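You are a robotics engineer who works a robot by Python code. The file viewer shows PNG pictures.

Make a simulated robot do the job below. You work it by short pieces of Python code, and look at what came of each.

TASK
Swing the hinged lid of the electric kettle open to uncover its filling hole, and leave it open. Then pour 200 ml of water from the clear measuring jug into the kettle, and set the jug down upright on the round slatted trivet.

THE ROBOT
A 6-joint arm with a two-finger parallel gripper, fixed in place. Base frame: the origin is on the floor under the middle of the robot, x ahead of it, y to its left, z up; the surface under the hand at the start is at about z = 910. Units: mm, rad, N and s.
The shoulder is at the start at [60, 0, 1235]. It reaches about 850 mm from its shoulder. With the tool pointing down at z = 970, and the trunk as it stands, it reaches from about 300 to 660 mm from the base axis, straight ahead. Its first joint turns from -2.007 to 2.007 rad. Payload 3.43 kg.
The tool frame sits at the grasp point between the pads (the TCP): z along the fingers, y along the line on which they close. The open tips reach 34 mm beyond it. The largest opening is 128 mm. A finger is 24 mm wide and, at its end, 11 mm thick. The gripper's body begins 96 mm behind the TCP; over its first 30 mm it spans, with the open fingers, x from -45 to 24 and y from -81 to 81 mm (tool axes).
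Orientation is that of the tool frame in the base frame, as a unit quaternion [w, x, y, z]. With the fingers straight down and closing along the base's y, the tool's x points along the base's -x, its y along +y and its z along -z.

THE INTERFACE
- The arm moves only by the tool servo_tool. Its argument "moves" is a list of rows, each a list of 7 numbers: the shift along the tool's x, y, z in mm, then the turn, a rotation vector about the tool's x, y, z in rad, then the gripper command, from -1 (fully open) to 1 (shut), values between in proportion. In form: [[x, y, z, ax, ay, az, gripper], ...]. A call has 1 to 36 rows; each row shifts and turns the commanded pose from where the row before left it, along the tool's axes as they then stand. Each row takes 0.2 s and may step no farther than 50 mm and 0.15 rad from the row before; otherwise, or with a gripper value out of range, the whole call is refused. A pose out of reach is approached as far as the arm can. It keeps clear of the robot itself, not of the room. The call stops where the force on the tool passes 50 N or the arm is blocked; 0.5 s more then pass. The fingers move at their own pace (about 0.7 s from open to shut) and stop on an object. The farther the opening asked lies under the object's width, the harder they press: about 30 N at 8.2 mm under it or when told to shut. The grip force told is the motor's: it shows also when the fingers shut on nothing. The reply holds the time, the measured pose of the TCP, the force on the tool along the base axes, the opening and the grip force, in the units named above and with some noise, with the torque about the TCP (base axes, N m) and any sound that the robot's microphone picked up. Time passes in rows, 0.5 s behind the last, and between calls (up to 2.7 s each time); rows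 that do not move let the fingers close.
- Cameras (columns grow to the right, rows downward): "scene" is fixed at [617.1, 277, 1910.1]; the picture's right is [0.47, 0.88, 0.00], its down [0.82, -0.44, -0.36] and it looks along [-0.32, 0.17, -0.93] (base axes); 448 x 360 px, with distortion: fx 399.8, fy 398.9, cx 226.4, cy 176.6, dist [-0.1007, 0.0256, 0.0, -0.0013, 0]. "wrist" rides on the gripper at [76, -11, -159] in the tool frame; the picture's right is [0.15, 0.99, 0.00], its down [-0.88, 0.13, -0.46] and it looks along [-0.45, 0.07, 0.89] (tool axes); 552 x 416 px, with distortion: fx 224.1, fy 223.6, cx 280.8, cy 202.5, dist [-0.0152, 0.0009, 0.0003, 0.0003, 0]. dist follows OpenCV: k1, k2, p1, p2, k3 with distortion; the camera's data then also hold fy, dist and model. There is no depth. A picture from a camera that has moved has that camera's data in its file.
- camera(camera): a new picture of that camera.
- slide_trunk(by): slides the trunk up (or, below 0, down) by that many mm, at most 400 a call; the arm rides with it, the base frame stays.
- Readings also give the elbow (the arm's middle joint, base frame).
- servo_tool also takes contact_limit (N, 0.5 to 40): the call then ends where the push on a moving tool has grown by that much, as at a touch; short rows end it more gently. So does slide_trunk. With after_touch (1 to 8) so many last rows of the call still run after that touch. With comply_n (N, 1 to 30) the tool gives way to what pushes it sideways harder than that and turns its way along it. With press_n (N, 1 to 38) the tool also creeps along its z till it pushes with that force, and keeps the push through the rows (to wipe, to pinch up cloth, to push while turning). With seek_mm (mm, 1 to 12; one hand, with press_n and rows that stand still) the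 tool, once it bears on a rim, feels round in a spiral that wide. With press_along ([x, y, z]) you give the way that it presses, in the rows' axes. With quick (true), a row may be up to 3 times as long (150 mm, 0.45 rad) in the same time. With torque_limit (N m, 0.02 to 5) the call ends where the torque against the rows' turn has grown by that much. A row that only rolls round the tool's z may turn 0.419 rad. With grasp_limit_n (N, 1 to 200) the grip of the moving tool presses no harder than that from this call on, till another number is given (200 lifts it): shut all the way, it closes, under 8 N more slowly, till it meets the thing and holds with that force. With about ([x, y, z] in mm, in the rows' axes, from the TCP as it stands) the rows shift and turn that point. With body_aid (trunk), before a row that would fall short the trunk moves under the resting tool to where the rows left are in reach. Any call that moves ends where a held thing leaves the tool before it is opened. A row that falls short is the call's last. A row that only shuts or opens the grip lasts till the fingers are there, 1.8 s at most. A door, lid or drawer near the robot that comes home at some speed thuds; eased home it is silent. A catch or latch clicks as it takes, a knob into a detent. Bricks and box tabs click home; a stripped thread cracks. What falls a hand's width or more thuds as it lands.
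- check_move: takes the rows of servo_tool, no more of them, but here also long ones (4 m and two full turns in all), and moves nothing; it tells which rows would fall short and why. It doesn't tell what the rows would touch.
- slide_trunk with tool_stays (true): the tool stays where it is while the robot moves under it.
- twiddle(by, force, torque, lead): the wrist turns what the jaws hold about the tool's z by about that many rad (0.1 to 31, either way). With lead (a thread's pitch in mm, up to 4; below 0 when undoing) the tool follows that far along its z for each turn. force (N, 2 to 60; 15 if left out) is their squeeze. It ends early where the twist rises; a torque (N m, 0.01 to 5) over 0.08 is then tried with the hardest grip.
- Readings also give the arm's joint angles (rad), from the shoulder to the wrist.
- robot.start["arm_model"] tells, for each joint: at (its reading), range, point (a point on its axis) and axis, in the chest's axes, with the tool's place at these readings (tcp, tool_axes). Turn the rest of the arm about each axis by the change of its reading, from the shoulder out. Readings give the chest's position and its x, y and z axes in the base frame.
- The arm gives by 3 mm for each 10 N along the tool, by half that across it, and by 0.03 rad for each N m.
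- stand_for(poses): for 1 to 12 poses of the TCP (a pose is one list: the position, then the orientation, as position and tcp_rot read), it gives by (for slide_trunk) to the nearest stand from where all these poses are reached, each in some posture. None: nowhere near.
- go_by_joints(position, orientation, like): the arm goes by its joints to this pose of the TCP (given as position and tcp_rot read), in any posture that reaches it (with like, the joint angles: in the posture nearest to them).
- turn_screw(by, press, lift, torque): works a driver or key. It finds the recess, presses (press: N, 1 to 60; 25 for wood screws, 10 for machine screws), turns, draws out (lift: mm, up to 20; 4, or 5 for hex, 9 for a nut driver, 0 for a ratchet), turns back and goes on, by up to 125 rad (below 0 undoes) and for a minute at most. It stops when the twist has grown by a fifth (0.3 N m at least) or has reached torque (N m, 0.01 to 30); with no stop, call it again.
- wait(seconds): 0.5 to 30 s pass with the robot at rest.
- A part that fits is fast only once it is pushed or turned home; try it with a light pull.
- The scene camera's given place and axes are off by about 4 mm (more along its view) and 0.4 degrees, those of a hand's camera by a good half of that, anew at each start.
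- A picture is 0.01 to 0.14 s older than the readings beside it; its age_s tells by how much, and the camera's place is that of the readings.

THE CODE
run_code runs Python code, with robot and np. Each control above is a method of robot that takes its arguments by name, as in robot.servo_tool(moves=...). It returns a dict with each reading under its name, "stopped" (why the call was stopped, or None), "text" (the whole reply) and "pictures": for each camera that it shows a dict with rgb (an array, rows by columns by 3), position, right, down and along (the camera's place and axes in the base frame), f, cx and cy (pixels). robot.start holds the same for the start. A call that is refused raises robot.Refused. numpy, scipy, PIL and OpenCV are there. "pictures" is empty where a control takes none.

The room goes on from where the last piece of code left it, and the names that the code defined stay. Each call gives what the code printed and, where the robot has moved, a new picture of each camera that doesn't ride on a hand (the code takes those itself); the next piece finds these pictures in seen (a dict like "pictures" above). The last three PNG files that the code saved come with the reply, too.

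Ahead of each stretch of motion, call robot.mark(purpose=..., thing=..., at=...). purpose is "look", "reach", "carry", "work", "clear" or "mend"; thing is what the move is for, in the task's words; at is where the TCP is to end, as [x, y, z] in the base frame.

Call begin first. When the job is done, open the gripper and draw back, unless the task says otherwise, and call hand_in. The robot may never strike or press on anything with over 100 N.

Request:
begin()

```text
The code runs in /workdir/runs/start0.
time_s: 0.0
position: [335.5, 164.2, 1373.1]
tcp_rot: [0.0, 0.0, 1.0, 0.0]
contact_force: [-1.0, -1.1, -0.1]
torque: [0.01, 0.01, -0.01]
width: 128.0
finger_force: 0.1
joint angles: [-0.538, -0.014, 0.0, 1.398, 0.0, 1.759, 0.539]
elbow: [85.7, 15.7, 1535.2]
trunk travel left (down, up): [-915.0, 75.0]
chest position: [0.1, -0.3, 1235.6]
chest axes: [[1.0, 0.0, 0.0], [0.0, 1.0, 0.0], [0.0, 0.0, 1.0]]
at 0 s; pictures: scene
```

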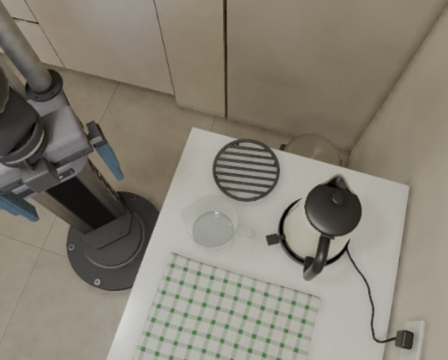

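```python
import json
from PIL import Image
s=robot.start
print({k:v for k,v in s.items() if k not in('pictures',)})
p=s['pictures']['scene']
print({k:v for k,v in p.items() if k!='rgb'})
Image.fromarray(p['rgb']).resize((1792,1440),Image.BICUBIC).save('scene0.png')
w=robot.camera(camera='wrist')
print(w['text'])
pw=w['pictures']['wrist']
print({k:v for k,v in pw.items() if k!='rgb'})
Image.fromarray(pw['rgb']).resize((1656,1248),Image.BICUBIC).save('wrist0.png')
```

```text
{'stopped': None, 'text': 'time_s: 0.0\nposition: [335.5, 164.2, 1373.1]\ntcp_rot: [0.0, 0.0, 1.0, 0.0]\ncontact_force: [-1.0, -1.1, -0.1]\ntorque: [0.01, 0.01, -0.01]\nwidth: 128.0\nfinger_force: 0.1\njoint angles: [-0.538, -0.014, 0.0, 1.398, 0.0, 1.759, 0.539]\nelbow: [85.7, 15.7, 1535.2]\ntrunk travel left (down, up): [-915.0, 75.0]\nchest position: [0.1, -0.3, 1235.6]\nchest axes: [[1.0, 0.0, 0.0], [0.0, 1.0, 0.0], [0.0, 0.0, 1.0]]', 'time_s': 0.0, 'position': [335.5, 164.2, 1373.1], 'tcp_rot': [0.0, 0.0, 1.0, 0.0], 'contact_force': [-1.0, -1.1, -0.1], 'torque': [0.01, 0.01, -0.01], 'width': 128.0, 'finger_force': 0.1, 'joint angles': [-0.538, -0.014, 0.0, 1.398, 0.0, 1.759, 0.539], 'elbow': [85.7, 15.7, 1535.2], 'trunk travel left (down, up)': [-915.0, 75.0], 'chest position': [0.1, -0.3, 1235.6], 'chest axes': [[1.0, 0.0, 0.0], [0.0, 1.0, 0.0], [0.0, 0.0, 1.0]], 'arm_model': {'at': [-0.53843, -0.01431, 0.0, 1.39731, 0.0, 1.75859, 0.53843], 'range': [[-1.95477, 1.95477], [-0.31416, 2.70526], [0.0, 0.0], [0.03491, 2.56563], [-2.86234, 2.86234], [-2.00713, 2.00713], [-3.00197, 3.00197]], 'point': [[60.0, 0.0, -100.0], [60.0, 0.0, 0.0], [58.9, -0.7, 89.1], [86.4, 15.8, 297.5], [162.6, 61.2, 350.0], [336.3, 165.0, 388.4], [336.3, 165.0, 318.4]], 'axis': [[0.0, 0.0, -1.0], [-0.5128, 0.8585, 0.0], [0.0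, 0.0, 0.0], [-0.5128, 0.8585, 0.0], [0.8434, 0.5037, 0.1867], [-0.5128, 0.8585, 0.0], [0.0, 0.0, -1.0]], 'slides': [False, False, False, False, False, False, False], 'tcp': [336.3, 165.0, 137.4], 'tool_axes': [[-1.0, 0.0001, 0.0], [0.0001, 1.0, 0.0], [0.0, 0.0, -1.0]]}}
{'position': array([ 617.1,  277. , 1910.1]), 'right': array([0.4735, 0.8808, 0.    ]), 'down': array([ 0.8205, -0.4411, -0.3635]), 'along': array([-0.3202,  0.1721, -0.9316]), 'f': 399.8, 'cx': 226.4, 'cy': 176.6, 'fy': 398.9, 'dist': array([-0.1007,  0.0256,  0.    , -0.0013,  0.    ]), 'model': 'radial', 'age_s': 0.043}
taken
{'position': array([ 259.7,  153.8, 1531.9]), 'right': array([-0.1453,  0.9893, -0.0011]), 'down': array([0.8797, 0.1297, 0.4575]), 'along': array([ 0.4528,  0.0655, -0.8892]), 'f': 224.1, 'cx': 280.8, 'cy': 202.5, 'fy': 223.6, 'dist': array([-0.0152,  0.0009,  0.0003,  0.0003,  0.    ]), 'model': 'radial', 'age_s': 0.047}
at 0 s; pictures: scene0.png, wrist0.png
```

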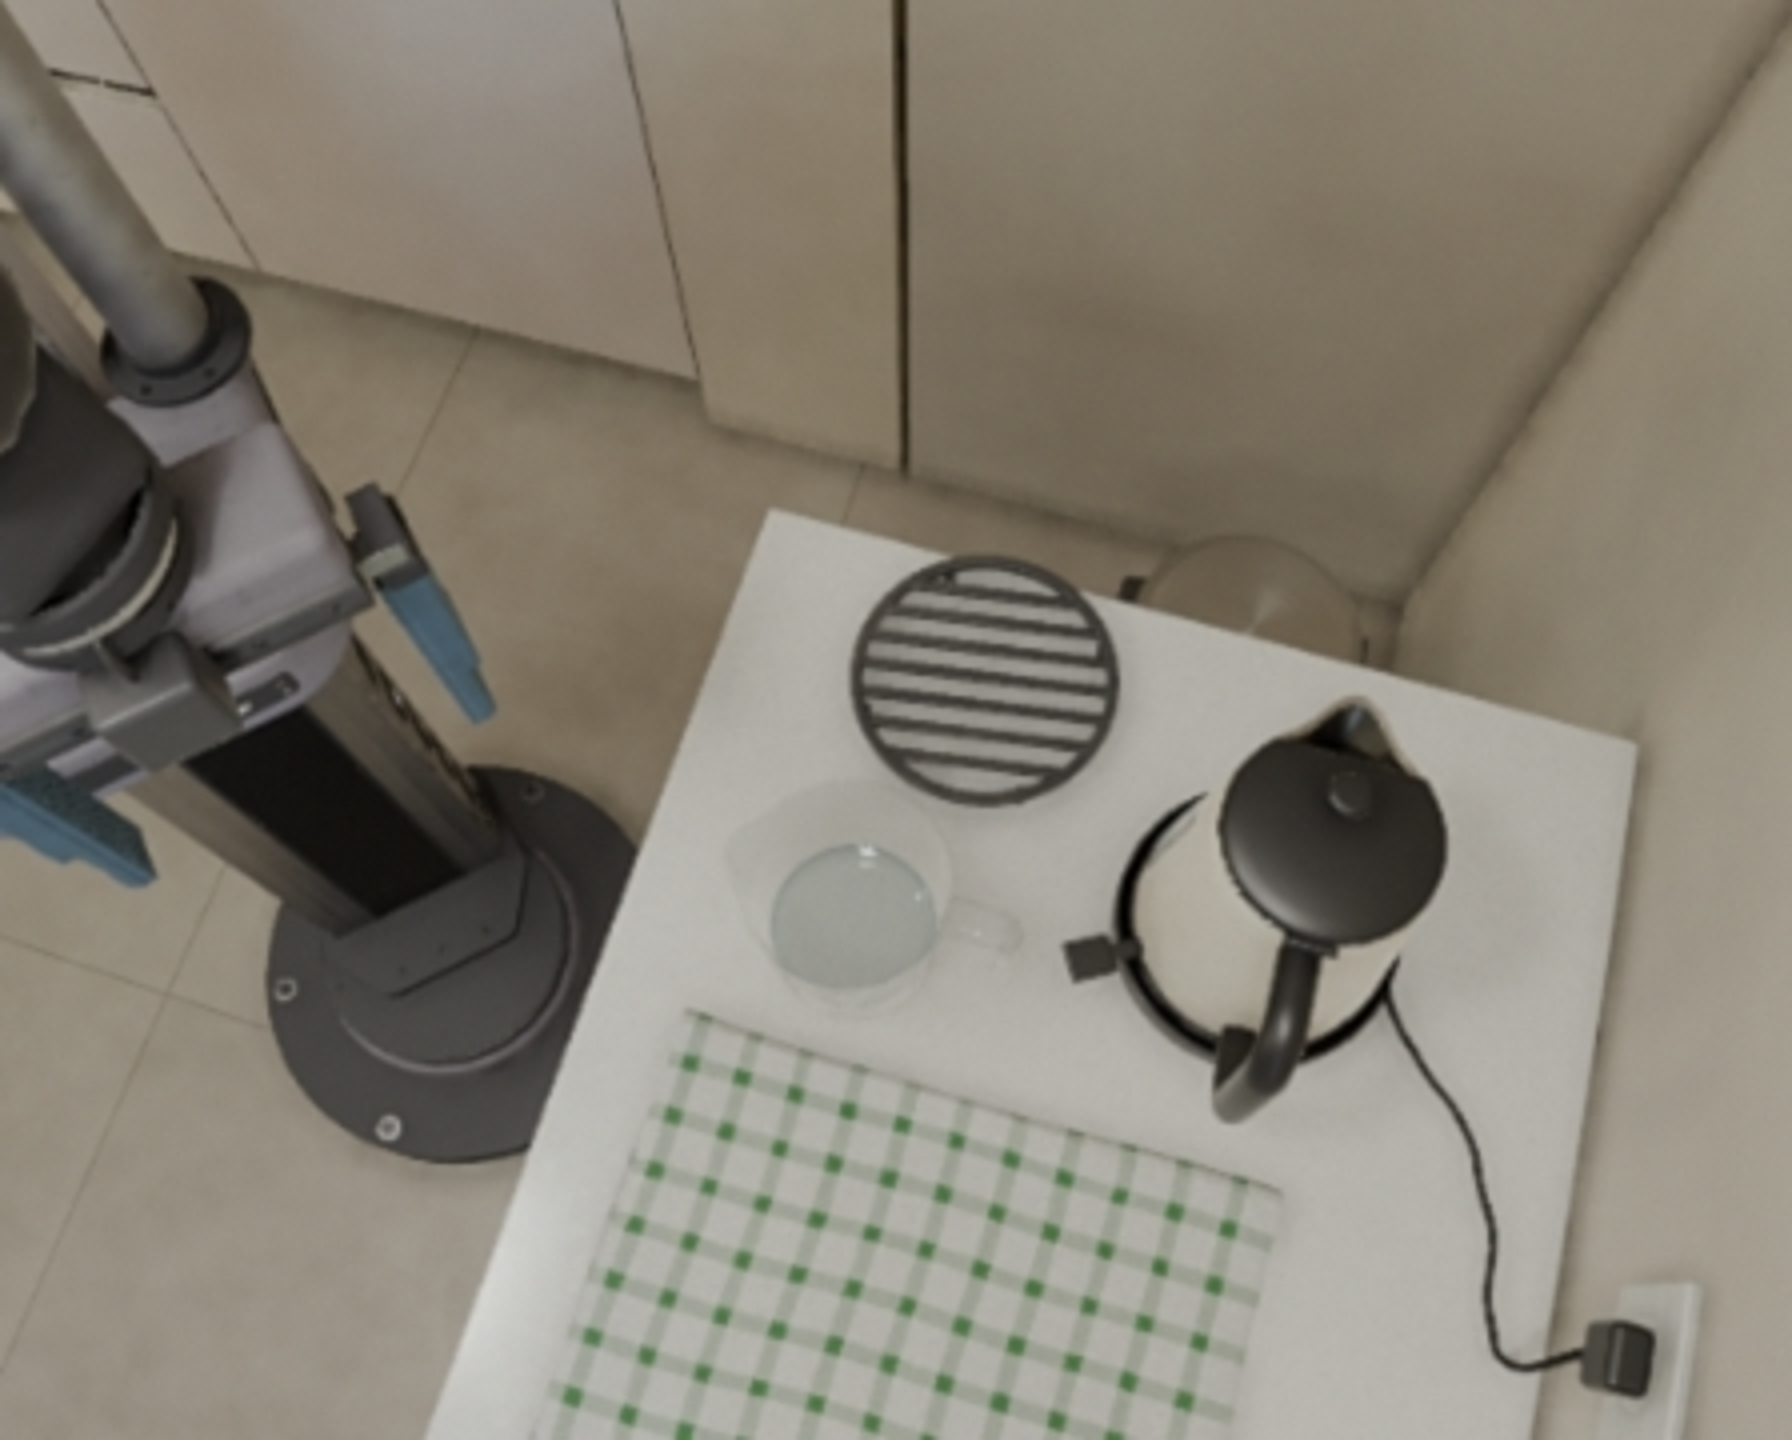

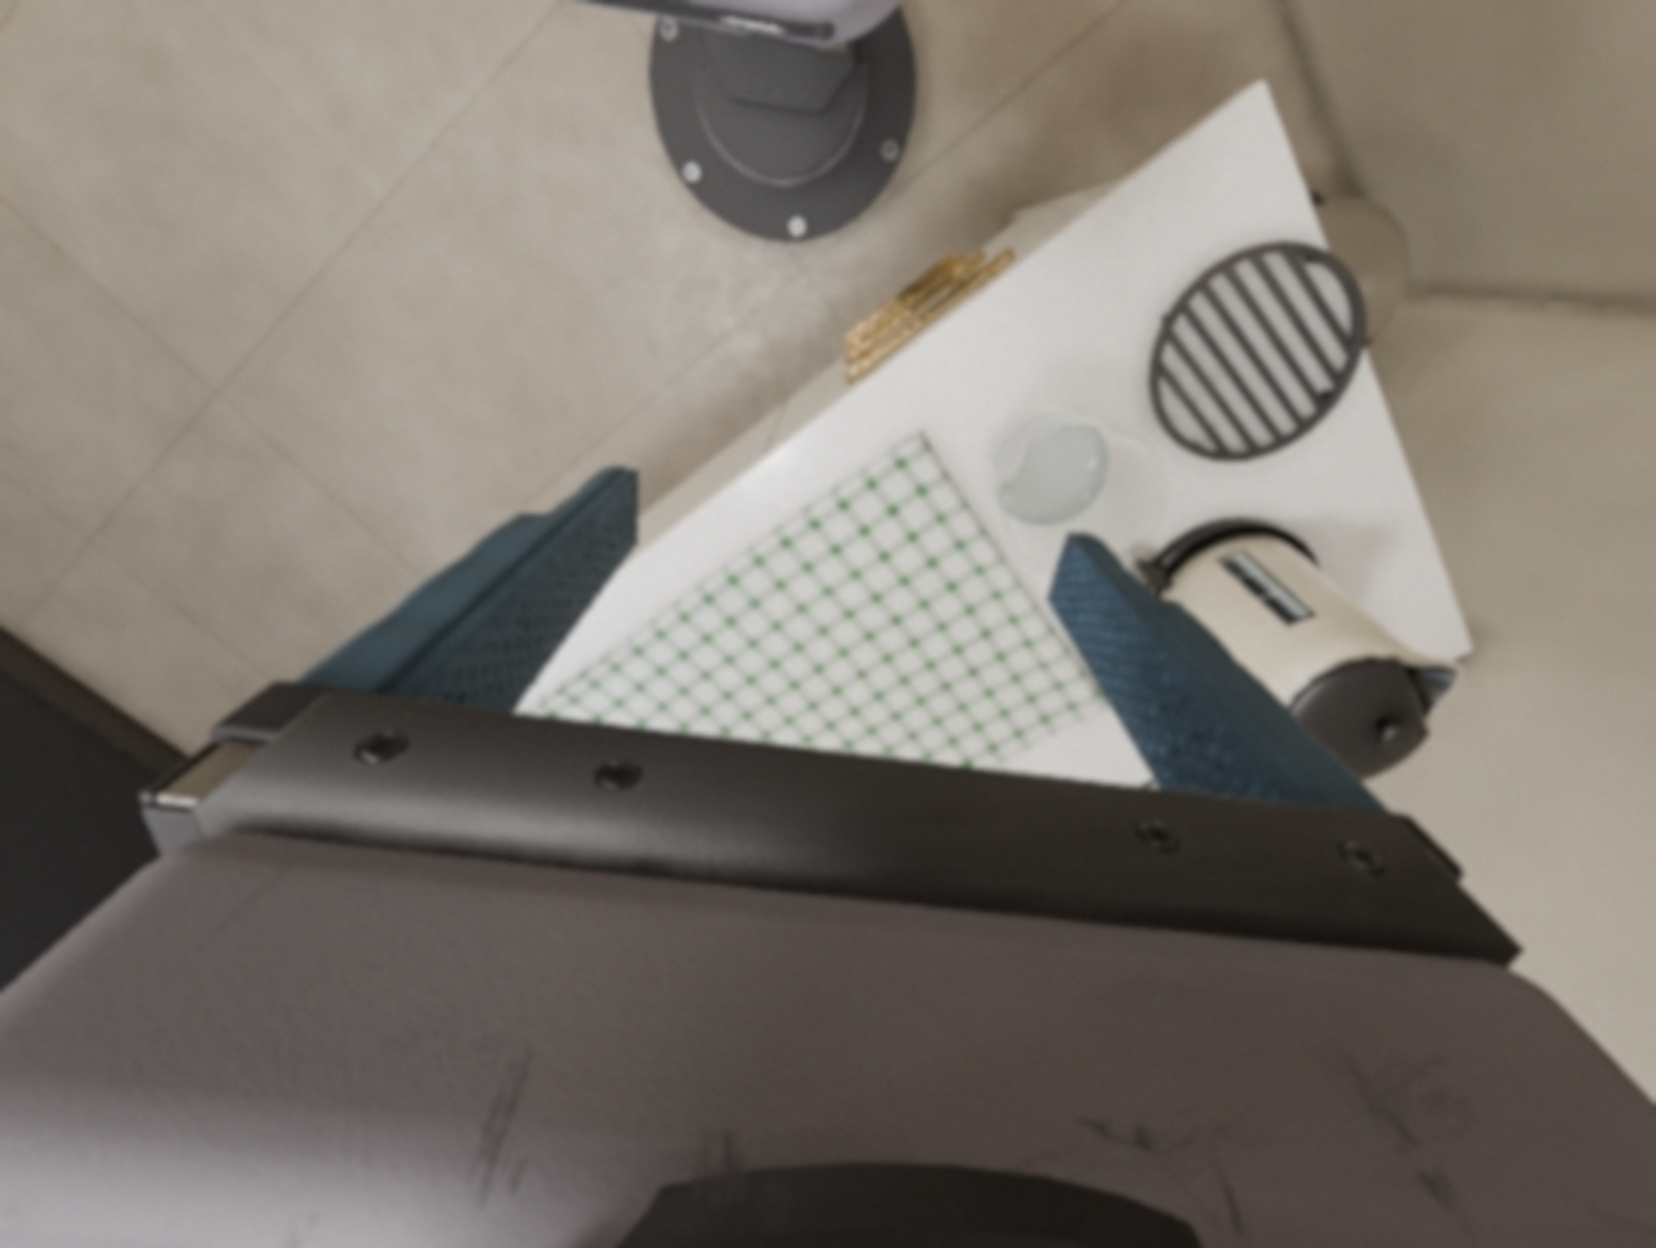

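```python
import cv2
from scipy.spatial.transform import Rotation as Rot
def K(p): return np.array([[p['f'],0,p['cx']],[0,p['fy'],p['cy']],[0,0,1.]])
def Rc(p): return np.array([p['right'],p['down'],p['along']],float)
def ray(p,u,v):
    n=cv2.undistortPoints(np.array([[[u,v]]],float),K(p),np.array(p['dist'],float))[0,0]
    d=Rc(p).T@np.array([n[0],n[1],1]); return d/np.linalg.norm(d)
def onz(p,u,v,z):
    d=ray(p,u,v); o=np.array(p['position']); return o+d*(z-o[2])/d[2]
def proj(p,X):
    X=np.atleast_2d(np.array(X,float)); c=(X-np.array(p['position']))@Rc(p).T
    uv,_=cv2.projectPoints(c,np.zeros(3),np.zeros(3),K(p),np.array(p['dist'],float)); return uv[:,0,:]
def tri(obs):
    A=np.zeros((3,3));b=np.zeros(3)
    for p,u,v in obs:
        d=ray(p,u,v);M=np.eye(3)-np.outer(d,d);A+=M;b+=M@np.array(p['position'])
    X=np.linalg.solve(A,b)
    return X,[np.round(proj(p,X)[0]-[u,v],1) for p,u,v in obs]
def avg(cam,n=8):
    ims=[]
    for i in range(n):
        p=robot.camera(camera=cam)['pictures'][cam]; ims.append(p['rgb'].astype(float))
    p=dict(p);p['rgb']=np.mean(ims,0);return p
def crop(p,x0,y0,x1,y1,k,name,stretch=None,pts=None,grid=10):
    im=p['rgb'][y0:y1,x0:x1].astype(np.float32)
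    if stretch: im=(im-stretch[0])/(stretch[1]-stretch[0])*255
    im=cv2.resize(im,None,fx=k,fy=k,interpolation=cv2.INTER_CUBIC)
    im=np.ascontiguousarray(np.clip(im,0,255).astype(np.uint8))
    if grid:
        for x in range((x0+grid-1)//grid*grid,x1,grid):
            X=int((x-x0+.5)*k);cv2.line(im,(X,0),(X,8),(255,0,0),1);cv2.putText(im,str(x),(X-12,22),0,.4,(255,0,0),1)
        for y in range((y0+grid-1)//grid*grid,y1,grid):
            Y=int((y-y0+.5)*k);cv2.line(im,(0,Y),(8,Y),(255,0,0),1);cv2.putText(im,str(y),(10,Y+4),0,.4,(255,0,0),1)
    if pts is not None:
        for u,v in pts: cv2.circle(im,(int((u-x0+.5)*k),int((v-y0+.5)*k)),1,(255,0,0),-1)
    Image.fromarray(im).save(name)
S0=avg('scene',12);W0=avg('wrist',12)
crop(S0,260,160,380,290,10,'a.png',(0,180))
crop(S0,170,180,270,270,12,'b.png',(130,200))
crop(W0,320,110,500,270,8,'c.png',(40,220))
print(robot.camera(camera='scene').get('time_s'))
```

```text
None
at 0 s; pictures: a.png, b.png, c.png
```

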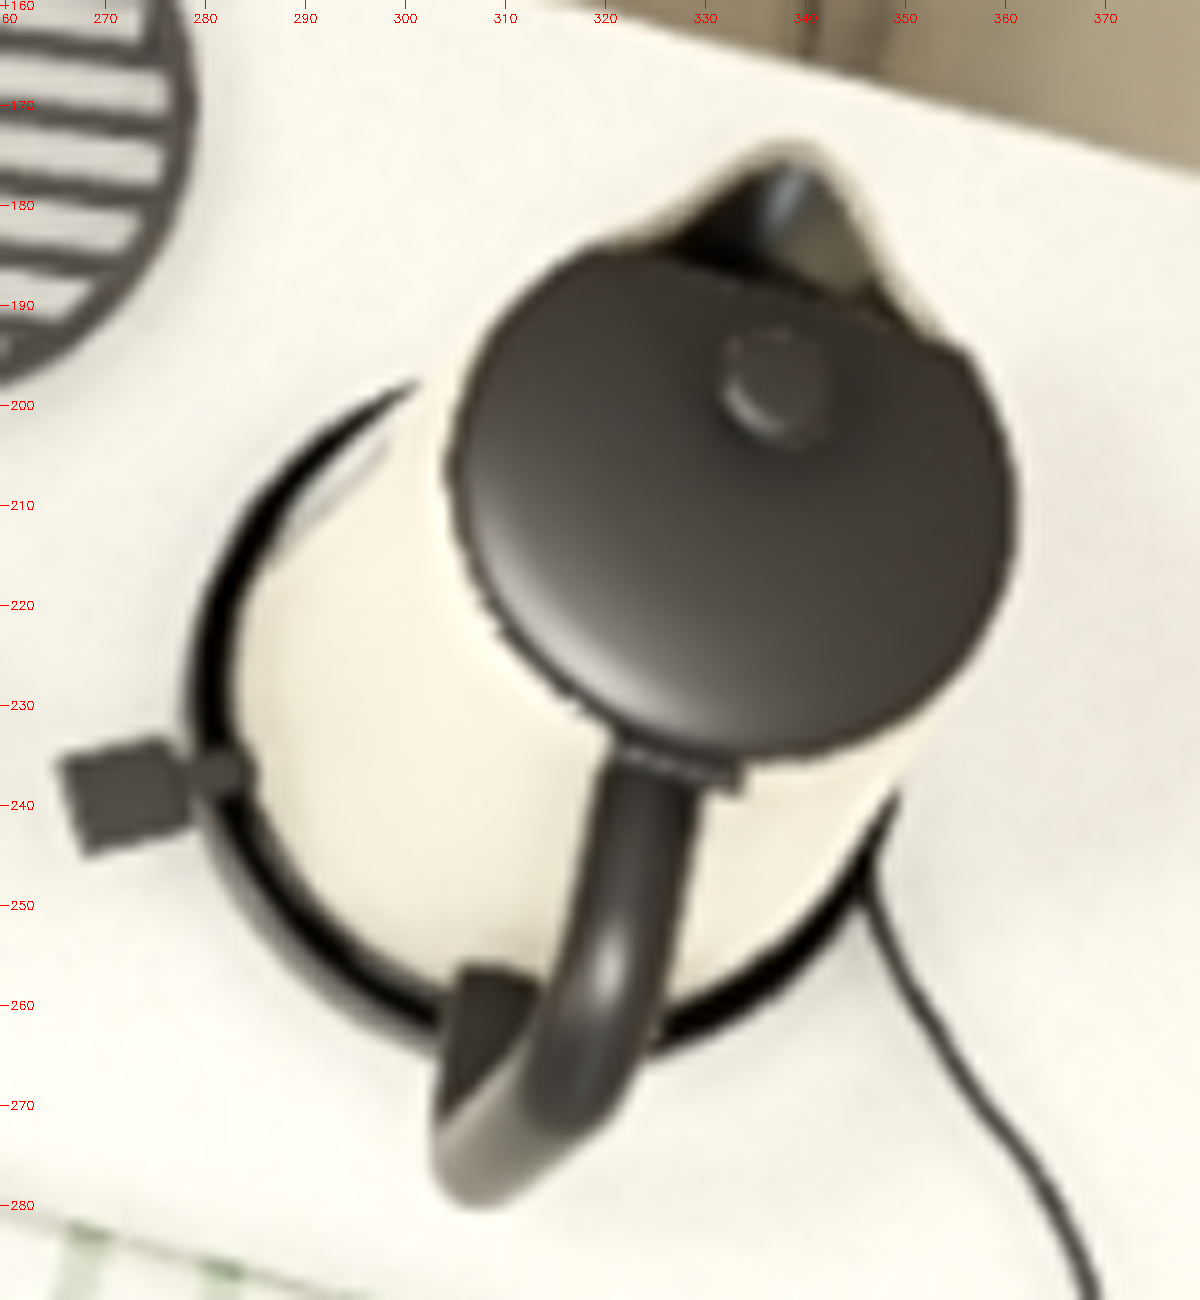

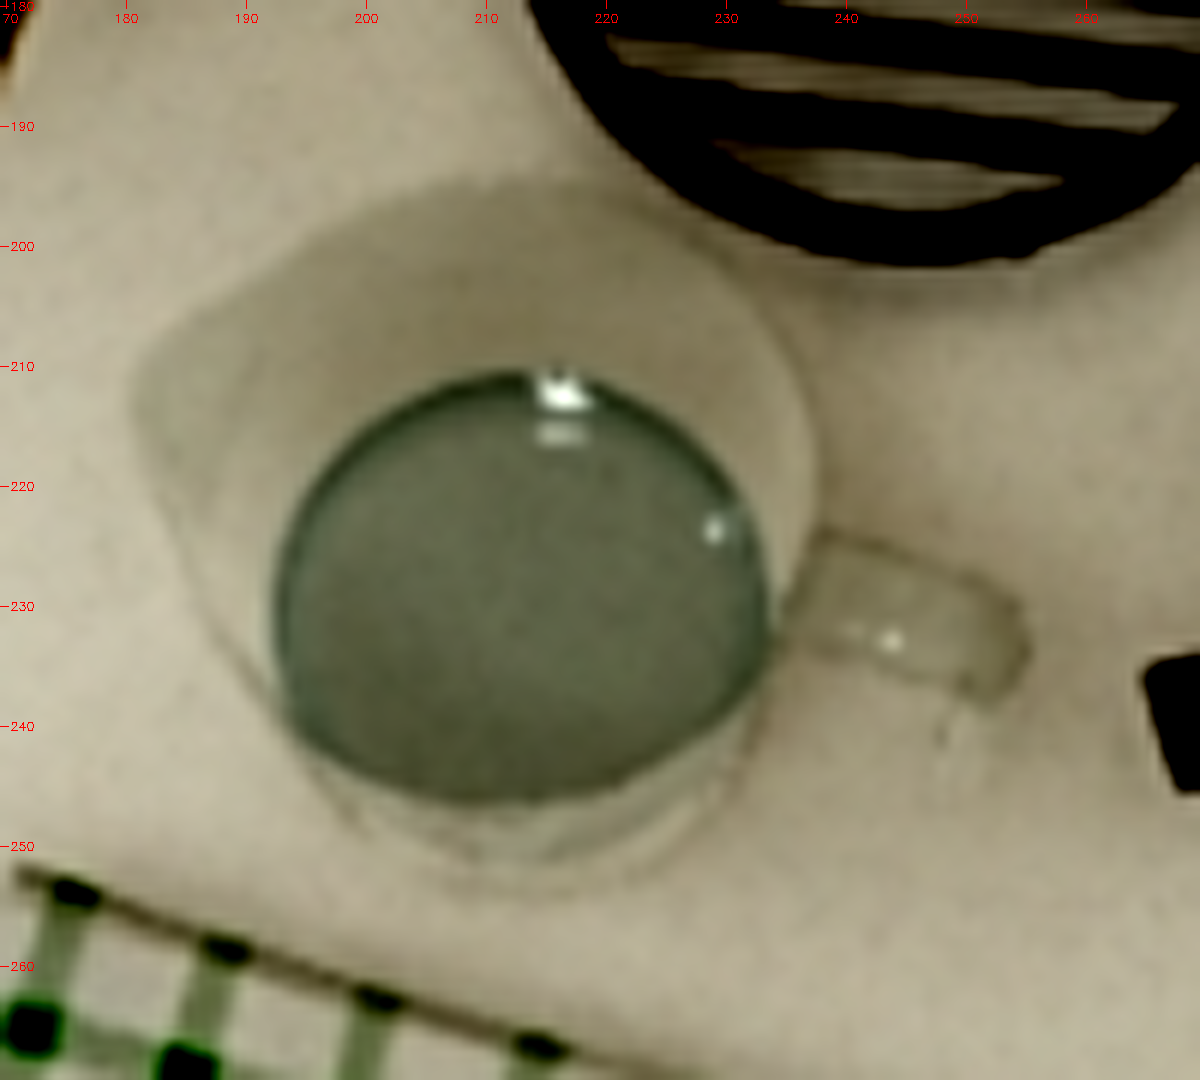

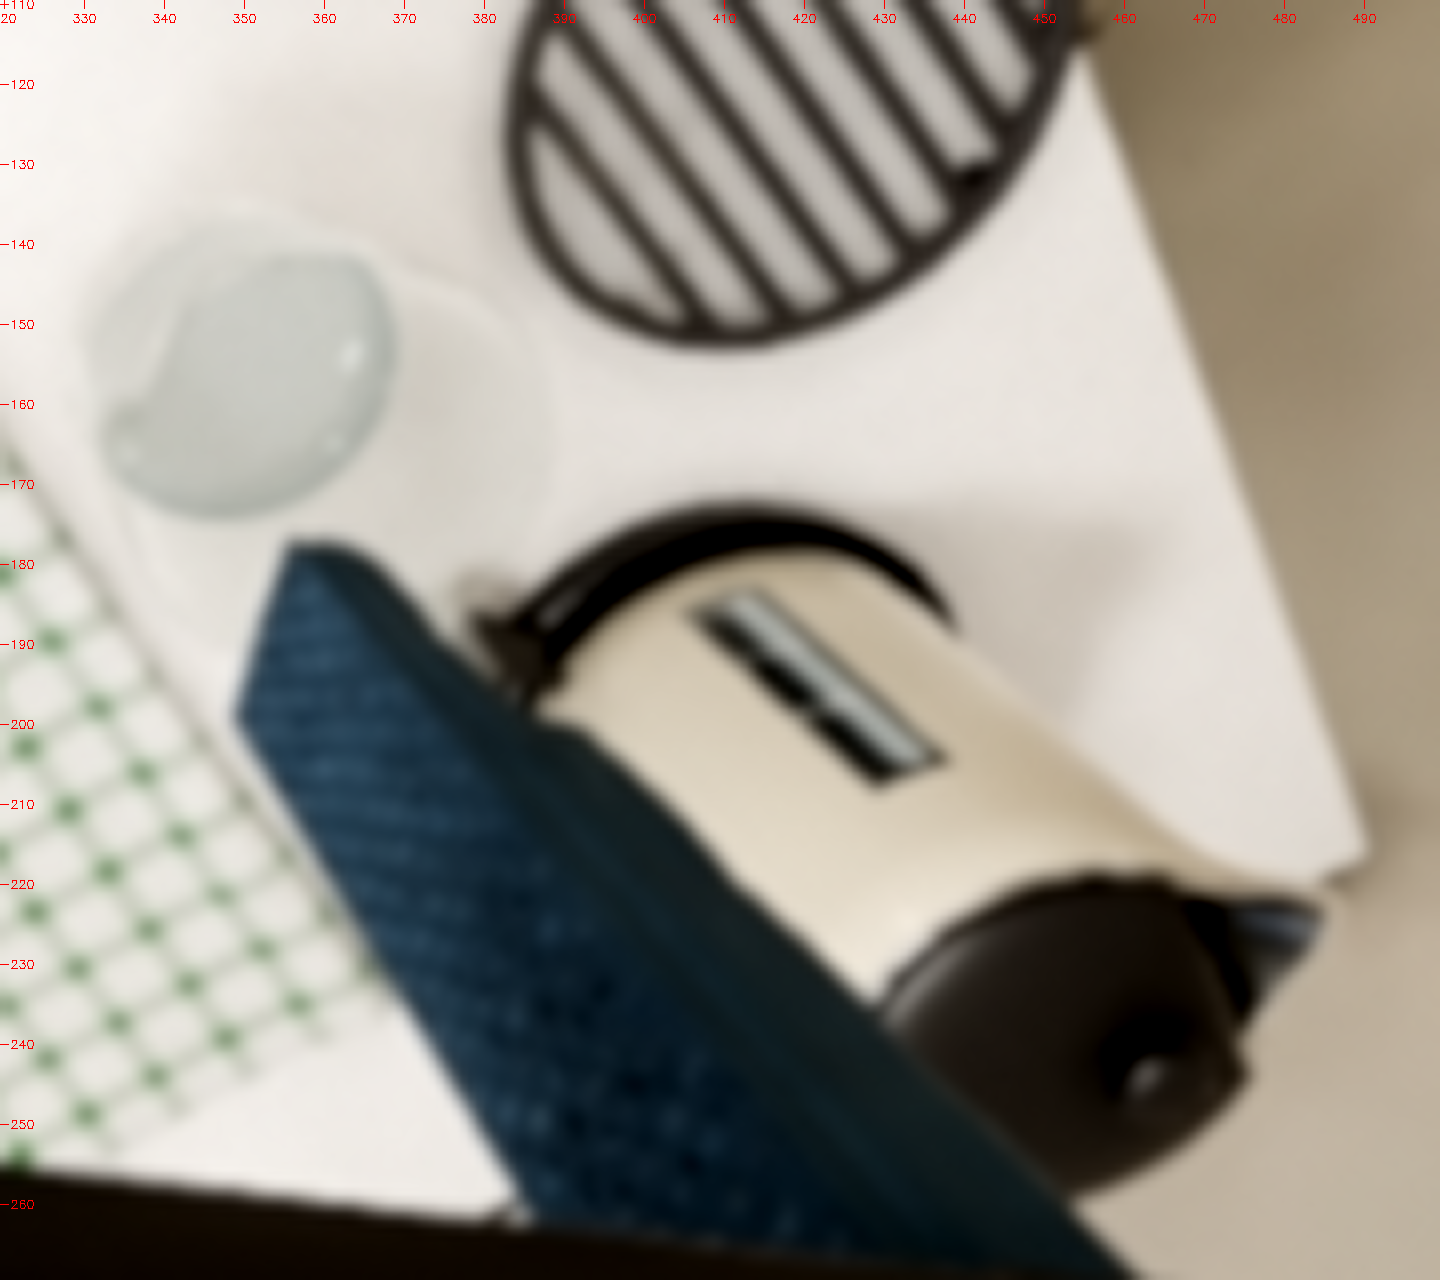

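```python
np.set_printoptions(precision=1,suppress=True)
print('corner1',tri([(S0,770/4-.5,508/4-.5),(W0,1264/3-.5,80/3-.5)]))
print('corner2',tri([(S0,1637/4-.5,745/4-.5),(W0,490.5,216.5)]))
print('cloth',tri([(S0,687/4-.5,1010/4-.5),(W0,921/3-.5,430/3-.5)]))
print('knob',tri([(S0,337.3,198),(W0,464.5,246)]))
print('spout',tri([(S0,339,174.5),(W0,486,222)]))
print('lidcornerR',tri([(S0,356,194.5),(W0,475.5,244.5)]))
print('lidcornerL',tri([(S0,319,183.5),(W0,465,219)]))
print('trivet',tri([(S0,985/4-.5,680/4-.5),(W0,1257/3-.5,351/3-.5)]))
print('water',tri([(S0,213,230),(W0,350,158)]))
for n,u,v in [('jugbase',213.5,236),('kbase',313,231),('switch',272,239),('wall',400,260),('wall2',384,355),('edge',107,358)]:
    print(n,onz(S0,u,v,910))
crop(W0,320,120,400,200,14,'c.png',(150,215))
crop(W0,420,205,500,275,14,'a.png',(30,130))
crop(S0,295,165,370,250,14,'b.png',(20,110))
```

```text
corner1 (array([ 86.6, 450.5, 898.4]), [array([ 0. , -0.1]), array([-0.2,  0.1])])
corner2 (array([530.9, 891.4, 902.6]), [array([ 0.1, -0.3]), array([-0.3,  0.1])])
cloth (array([385.2, 243.4, 901.5]), [array([ 0.1, -0.1]), array([-0.2,  0. ])])
knob (array([ 502.7,  593.2, 1146.3]), [array([-0.2,  0.4]), array([ 0.5, -0.1])])
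spout (array([ 454.2,  640.9, 1114.6]), [array([ 0. , -0.2]), array([-0.3,  0.1])])
lidcornerR (array([ 511. ,  643.8, 1121.5]), [array([-0.,  0.]), array([ 0., -0.])])
lidcornerL (array([ 452.2,  589.2, 1116.6]), [array([-0.1,  0.3]), array([ 0.4, -0.1])])
trivet (array([274.5, 522.1, 900.9]), [array([ 0.3, -1.1]), array([-1.3,  0.6])])
water (array([396.7, 358.1, 953.2]), [array([-0.1,  0.1]), array([ 0.1, -0. ])])
jugbase [401.  355.9 910. ]
kbase [511.  586.5 910. ]
switch [478.4 483.1 910. ]
wall [682.9 742.5 910. ]
wall2 [848.2 575.2 910. ]
edge [543.1   0.5 910. ]
at 0 s; pictures: c.png, a.png, b.png
```

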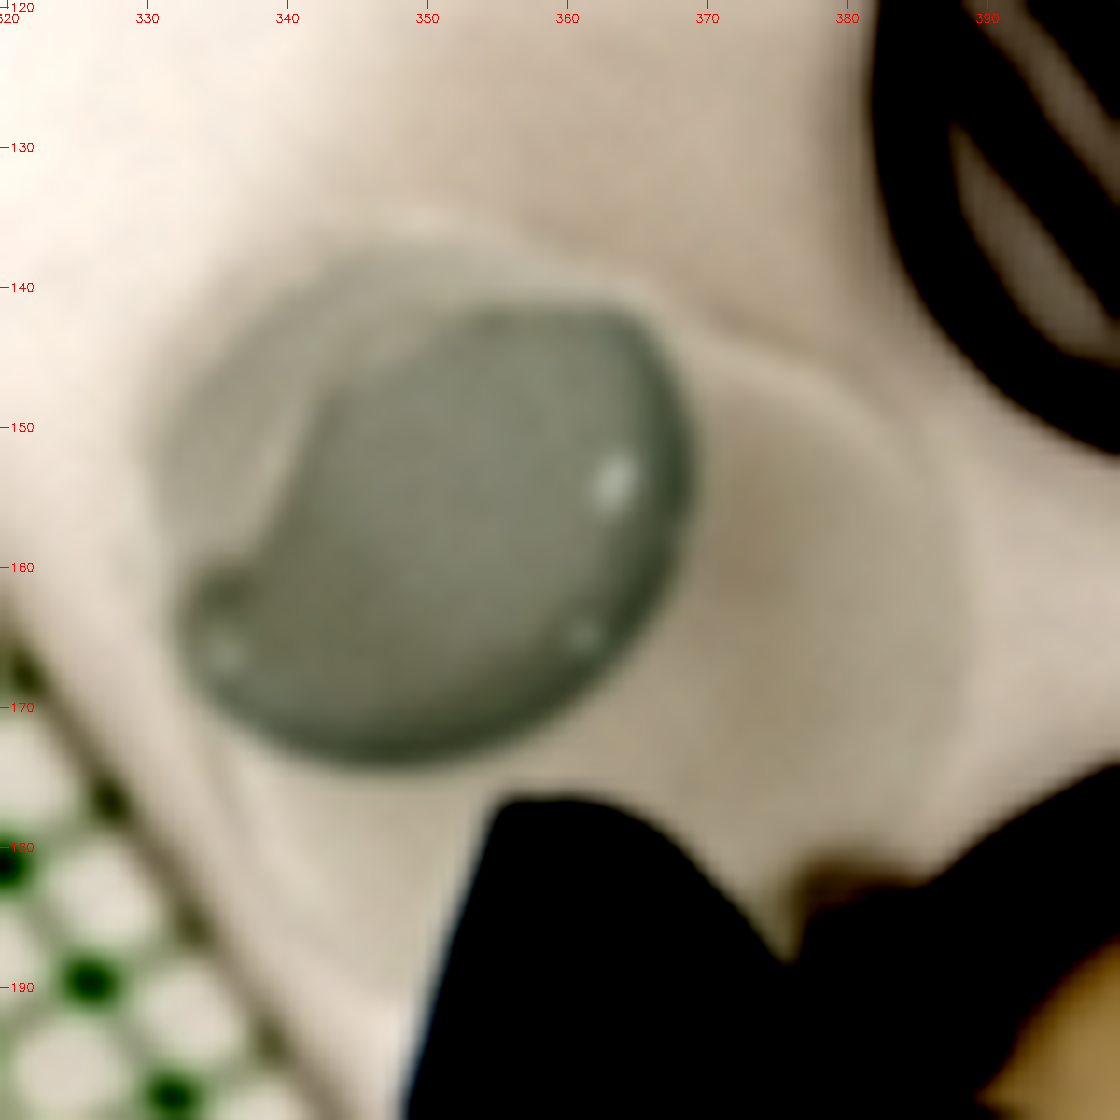

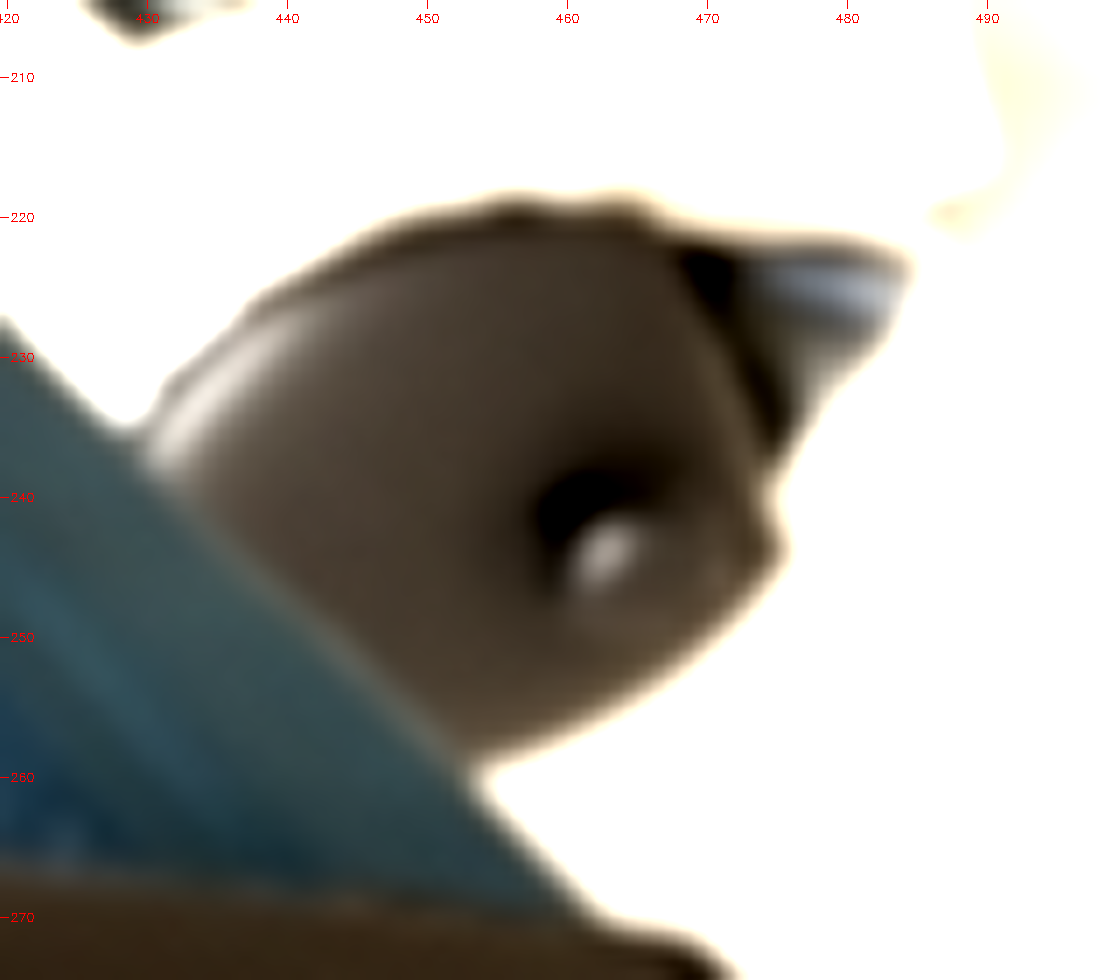

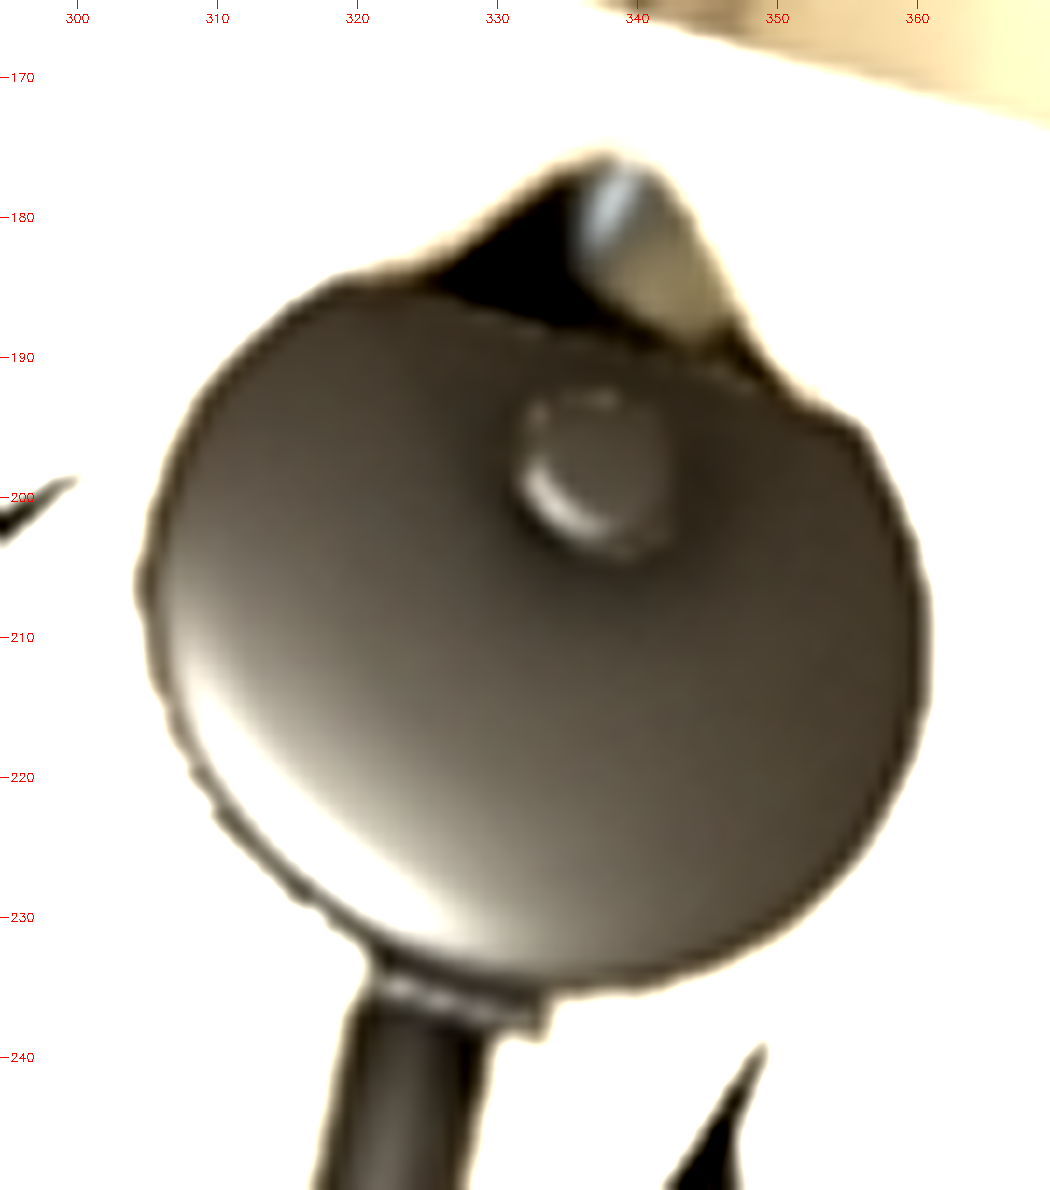

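```python
from scipy.optimize import least_squares
def circ(c,r,n=120):
    t=np.linspace(0,2*np.pi,n,endpoint=False);return np.c_[c[0]+r*np.cos(t),c[1]+r*np.sin(t),np.full(n,c[2])]
def fitc(obs,x0,zfix=None):
    def f(x):
        z=x[2] if zfix is None else zfix
        return [np.linalg.norm(onz(p,u,v,z)[:2]-x[:2])-x[3] for p,pts in obs for u,v in pts]
    r=least_squares(f,x0);
    if zfix is not None: r.x[2]=zfix
    return r.x,np.array(r.fun)
rimS=[(210,194),(220,195.5),(230,201.5),(236,210),(238,219),(236,229),(233.5,234.5),(222,243.8),(210,246.3),(200,244),(193,239)]
rimW=[(380,147),(386,153),(389,165),(386,178),(347,190),(339,184),(335,173)]
print('rim',fitc([(S0,rimS),(W0,rimW)],[397,358,1030,57]))
wS=[(192.3,230),(194.5,221),(201,213.7),(212,210.2),(224,213.5),(231,221),(233.6,230)]
wW=[(365,143),(369,152),(366.5,162),(358,171),(347,174.5),(337,172),(332,165)]
print('water',fitc([(S0,wS),(W0,wW)],[397,358,950,50]))
bS=[(199,248),(206,253),(214,254.5),(224,252.5),(231,245)]
bW=[(329,152),(333,142),(342,135.5),(350,134.5)]
print('base',fitc([(S0,bS),(W0,bW)],[397,358,902,45],902))
lS=[(304.2,206),(308.3,193),(315,186),(309,221),(317,230),(340,235.4),(351,230.5),(358.5,221),(361,210),(359,201)]
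lW=[(431,232),(438,225),(448,220),(456,218.3),(455,259),(465,254.5),(473,247.5)]
print('lid',fitc([(S0,lS),(W0,lW)],[505,590,1120,57]))
print('lid',fitc([(S0,lS)],[505,590,1120,57],1117))
for n,u,v,z in [('h1',321.3,234,1122),('h2',333.6,237.3,1122),('handle',316,272,1100),('spoutj',180.3,213,1030),('jh',255,234,1020),('jh0a',238,223.5,1020),('jh1a',252,228.5,1020),('jh0b',236,233,1020),('jh1b',250,238,1020)]: print(n,onz(S0,u,v,z))
crop(S0,205,130,290,210,12,'a.png',(20,200))
crop(W0,375,72,465,160,12,'b.png',(20,220))
am=robot.start['arm_model']
JI=[0,1,3,4,5,6]
q0=np.array(am['at'])[JI];Pj=np.array(am['point'])[JI];Aj=np.array(am['axis'])[JI];Aj/=np.linalg.norm(Aj,axis=1)[:,None]
RNG=np.array(am['range'])[JI]
def fk(q,cz=1235.6,allp=False):
    R=np.eye(3);t=np.zeros(3);pts=[]
    for i in range(6):
        pts.append(R@Pj[i]+t+[0,0,cz])
        Ri=Rot.from_rotvec(Aj[i]*(q[i]-q0[i])).as_matrix()
        t=R@(Pj[i]-Ri@Pj[i])+t;R=R@Ri
    p=R@np.array(am['tcp'])+t+[0,0,cz];Rt=R@np.array(am['tool_axes']).T
    return (p,Rt,np.array(pts)) if allp else (p,Rt)
def ik(p,R,qs,cz=1235.6):
    def f(q):
        a,B=fk(q,cz);return np.r_[(a-p),300*Rot.from_matrix(B@R.T).as_rotvec()]
    r=least_squares(f,np.clip(qs,RNG[:,0]+1e-4,RNG[:,1]-1e-4),bounds=(RNG[:,0],RNG[:,1]));return r.x,np.linalg.norm(r.fun)
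print(fk(q0))
```

```text
rim (array([ 395.6,  357.9, 1050.3,   59.6]), array([ 0.1, -0.5, -0.6, -0.4, -0.2, -0.6,  0.4,  0.4,  0.9,  0.6, -0.4,
       -0.3,  0.1,  0. ,  2.3, -2.3, -0.3,  0.9]))
water (array([394.7, 358.1, 944.9,  51.1]), array([-0.8,  0.1,  0.7,  0.5,  0.1, -0.1,  0.5, -0.9,  0.4, -0.6, -0.8,
        0.2,  1.3, -0.7]))
base (array([396.9, 360.9, 902. ,  51.6]), array([ 1.1,  0.9,  0.2,  1.1, -1.3, -2.5, -0.3,  0.6,  0.3]))
lid (array([ 510.6,  585.5, 1118.7,   60.3]), array([-0.4, -1.7, -2. , -0.8,  0.2, -0.1, -0.7, -1.2, -0.7, -1.3, -0.1,
        2. ,  1.8,  0.8,  0.9,  2. ,  1.1]))
lid (array([ 511.2,  585.5, 1117. ,   59.4]), array([ 0.5, -0.3, -0.3, -0.3,  0.4,  0. , -0.3, -0.4,  0.5,  0.2]))
h1 [ 546.8  532.4 1122. ]
h2 [ 564.7  550.8 1122. ]
handle [ 605.7  487.7 1100. ]
spoutj [ 343.6  304.4 1030. ]
jh [ 465.3  432.3 1020. ]
jh0a [ 425.4  410.2 1020. ]
jh1a [ 450.9  432.6 1020. ]
jh0b [ 442.8  395.4 1020. ]
jh1b [ 468.   417.7 1020. ]
(array([ 336.3,  165. , 1373. ]), array([[-1.,  0.,  0.],
       [ 0.,  1.,  0.],
       [ 0.,  0., -1.]]))
at 0 s; pictures: a.png, b.png
```

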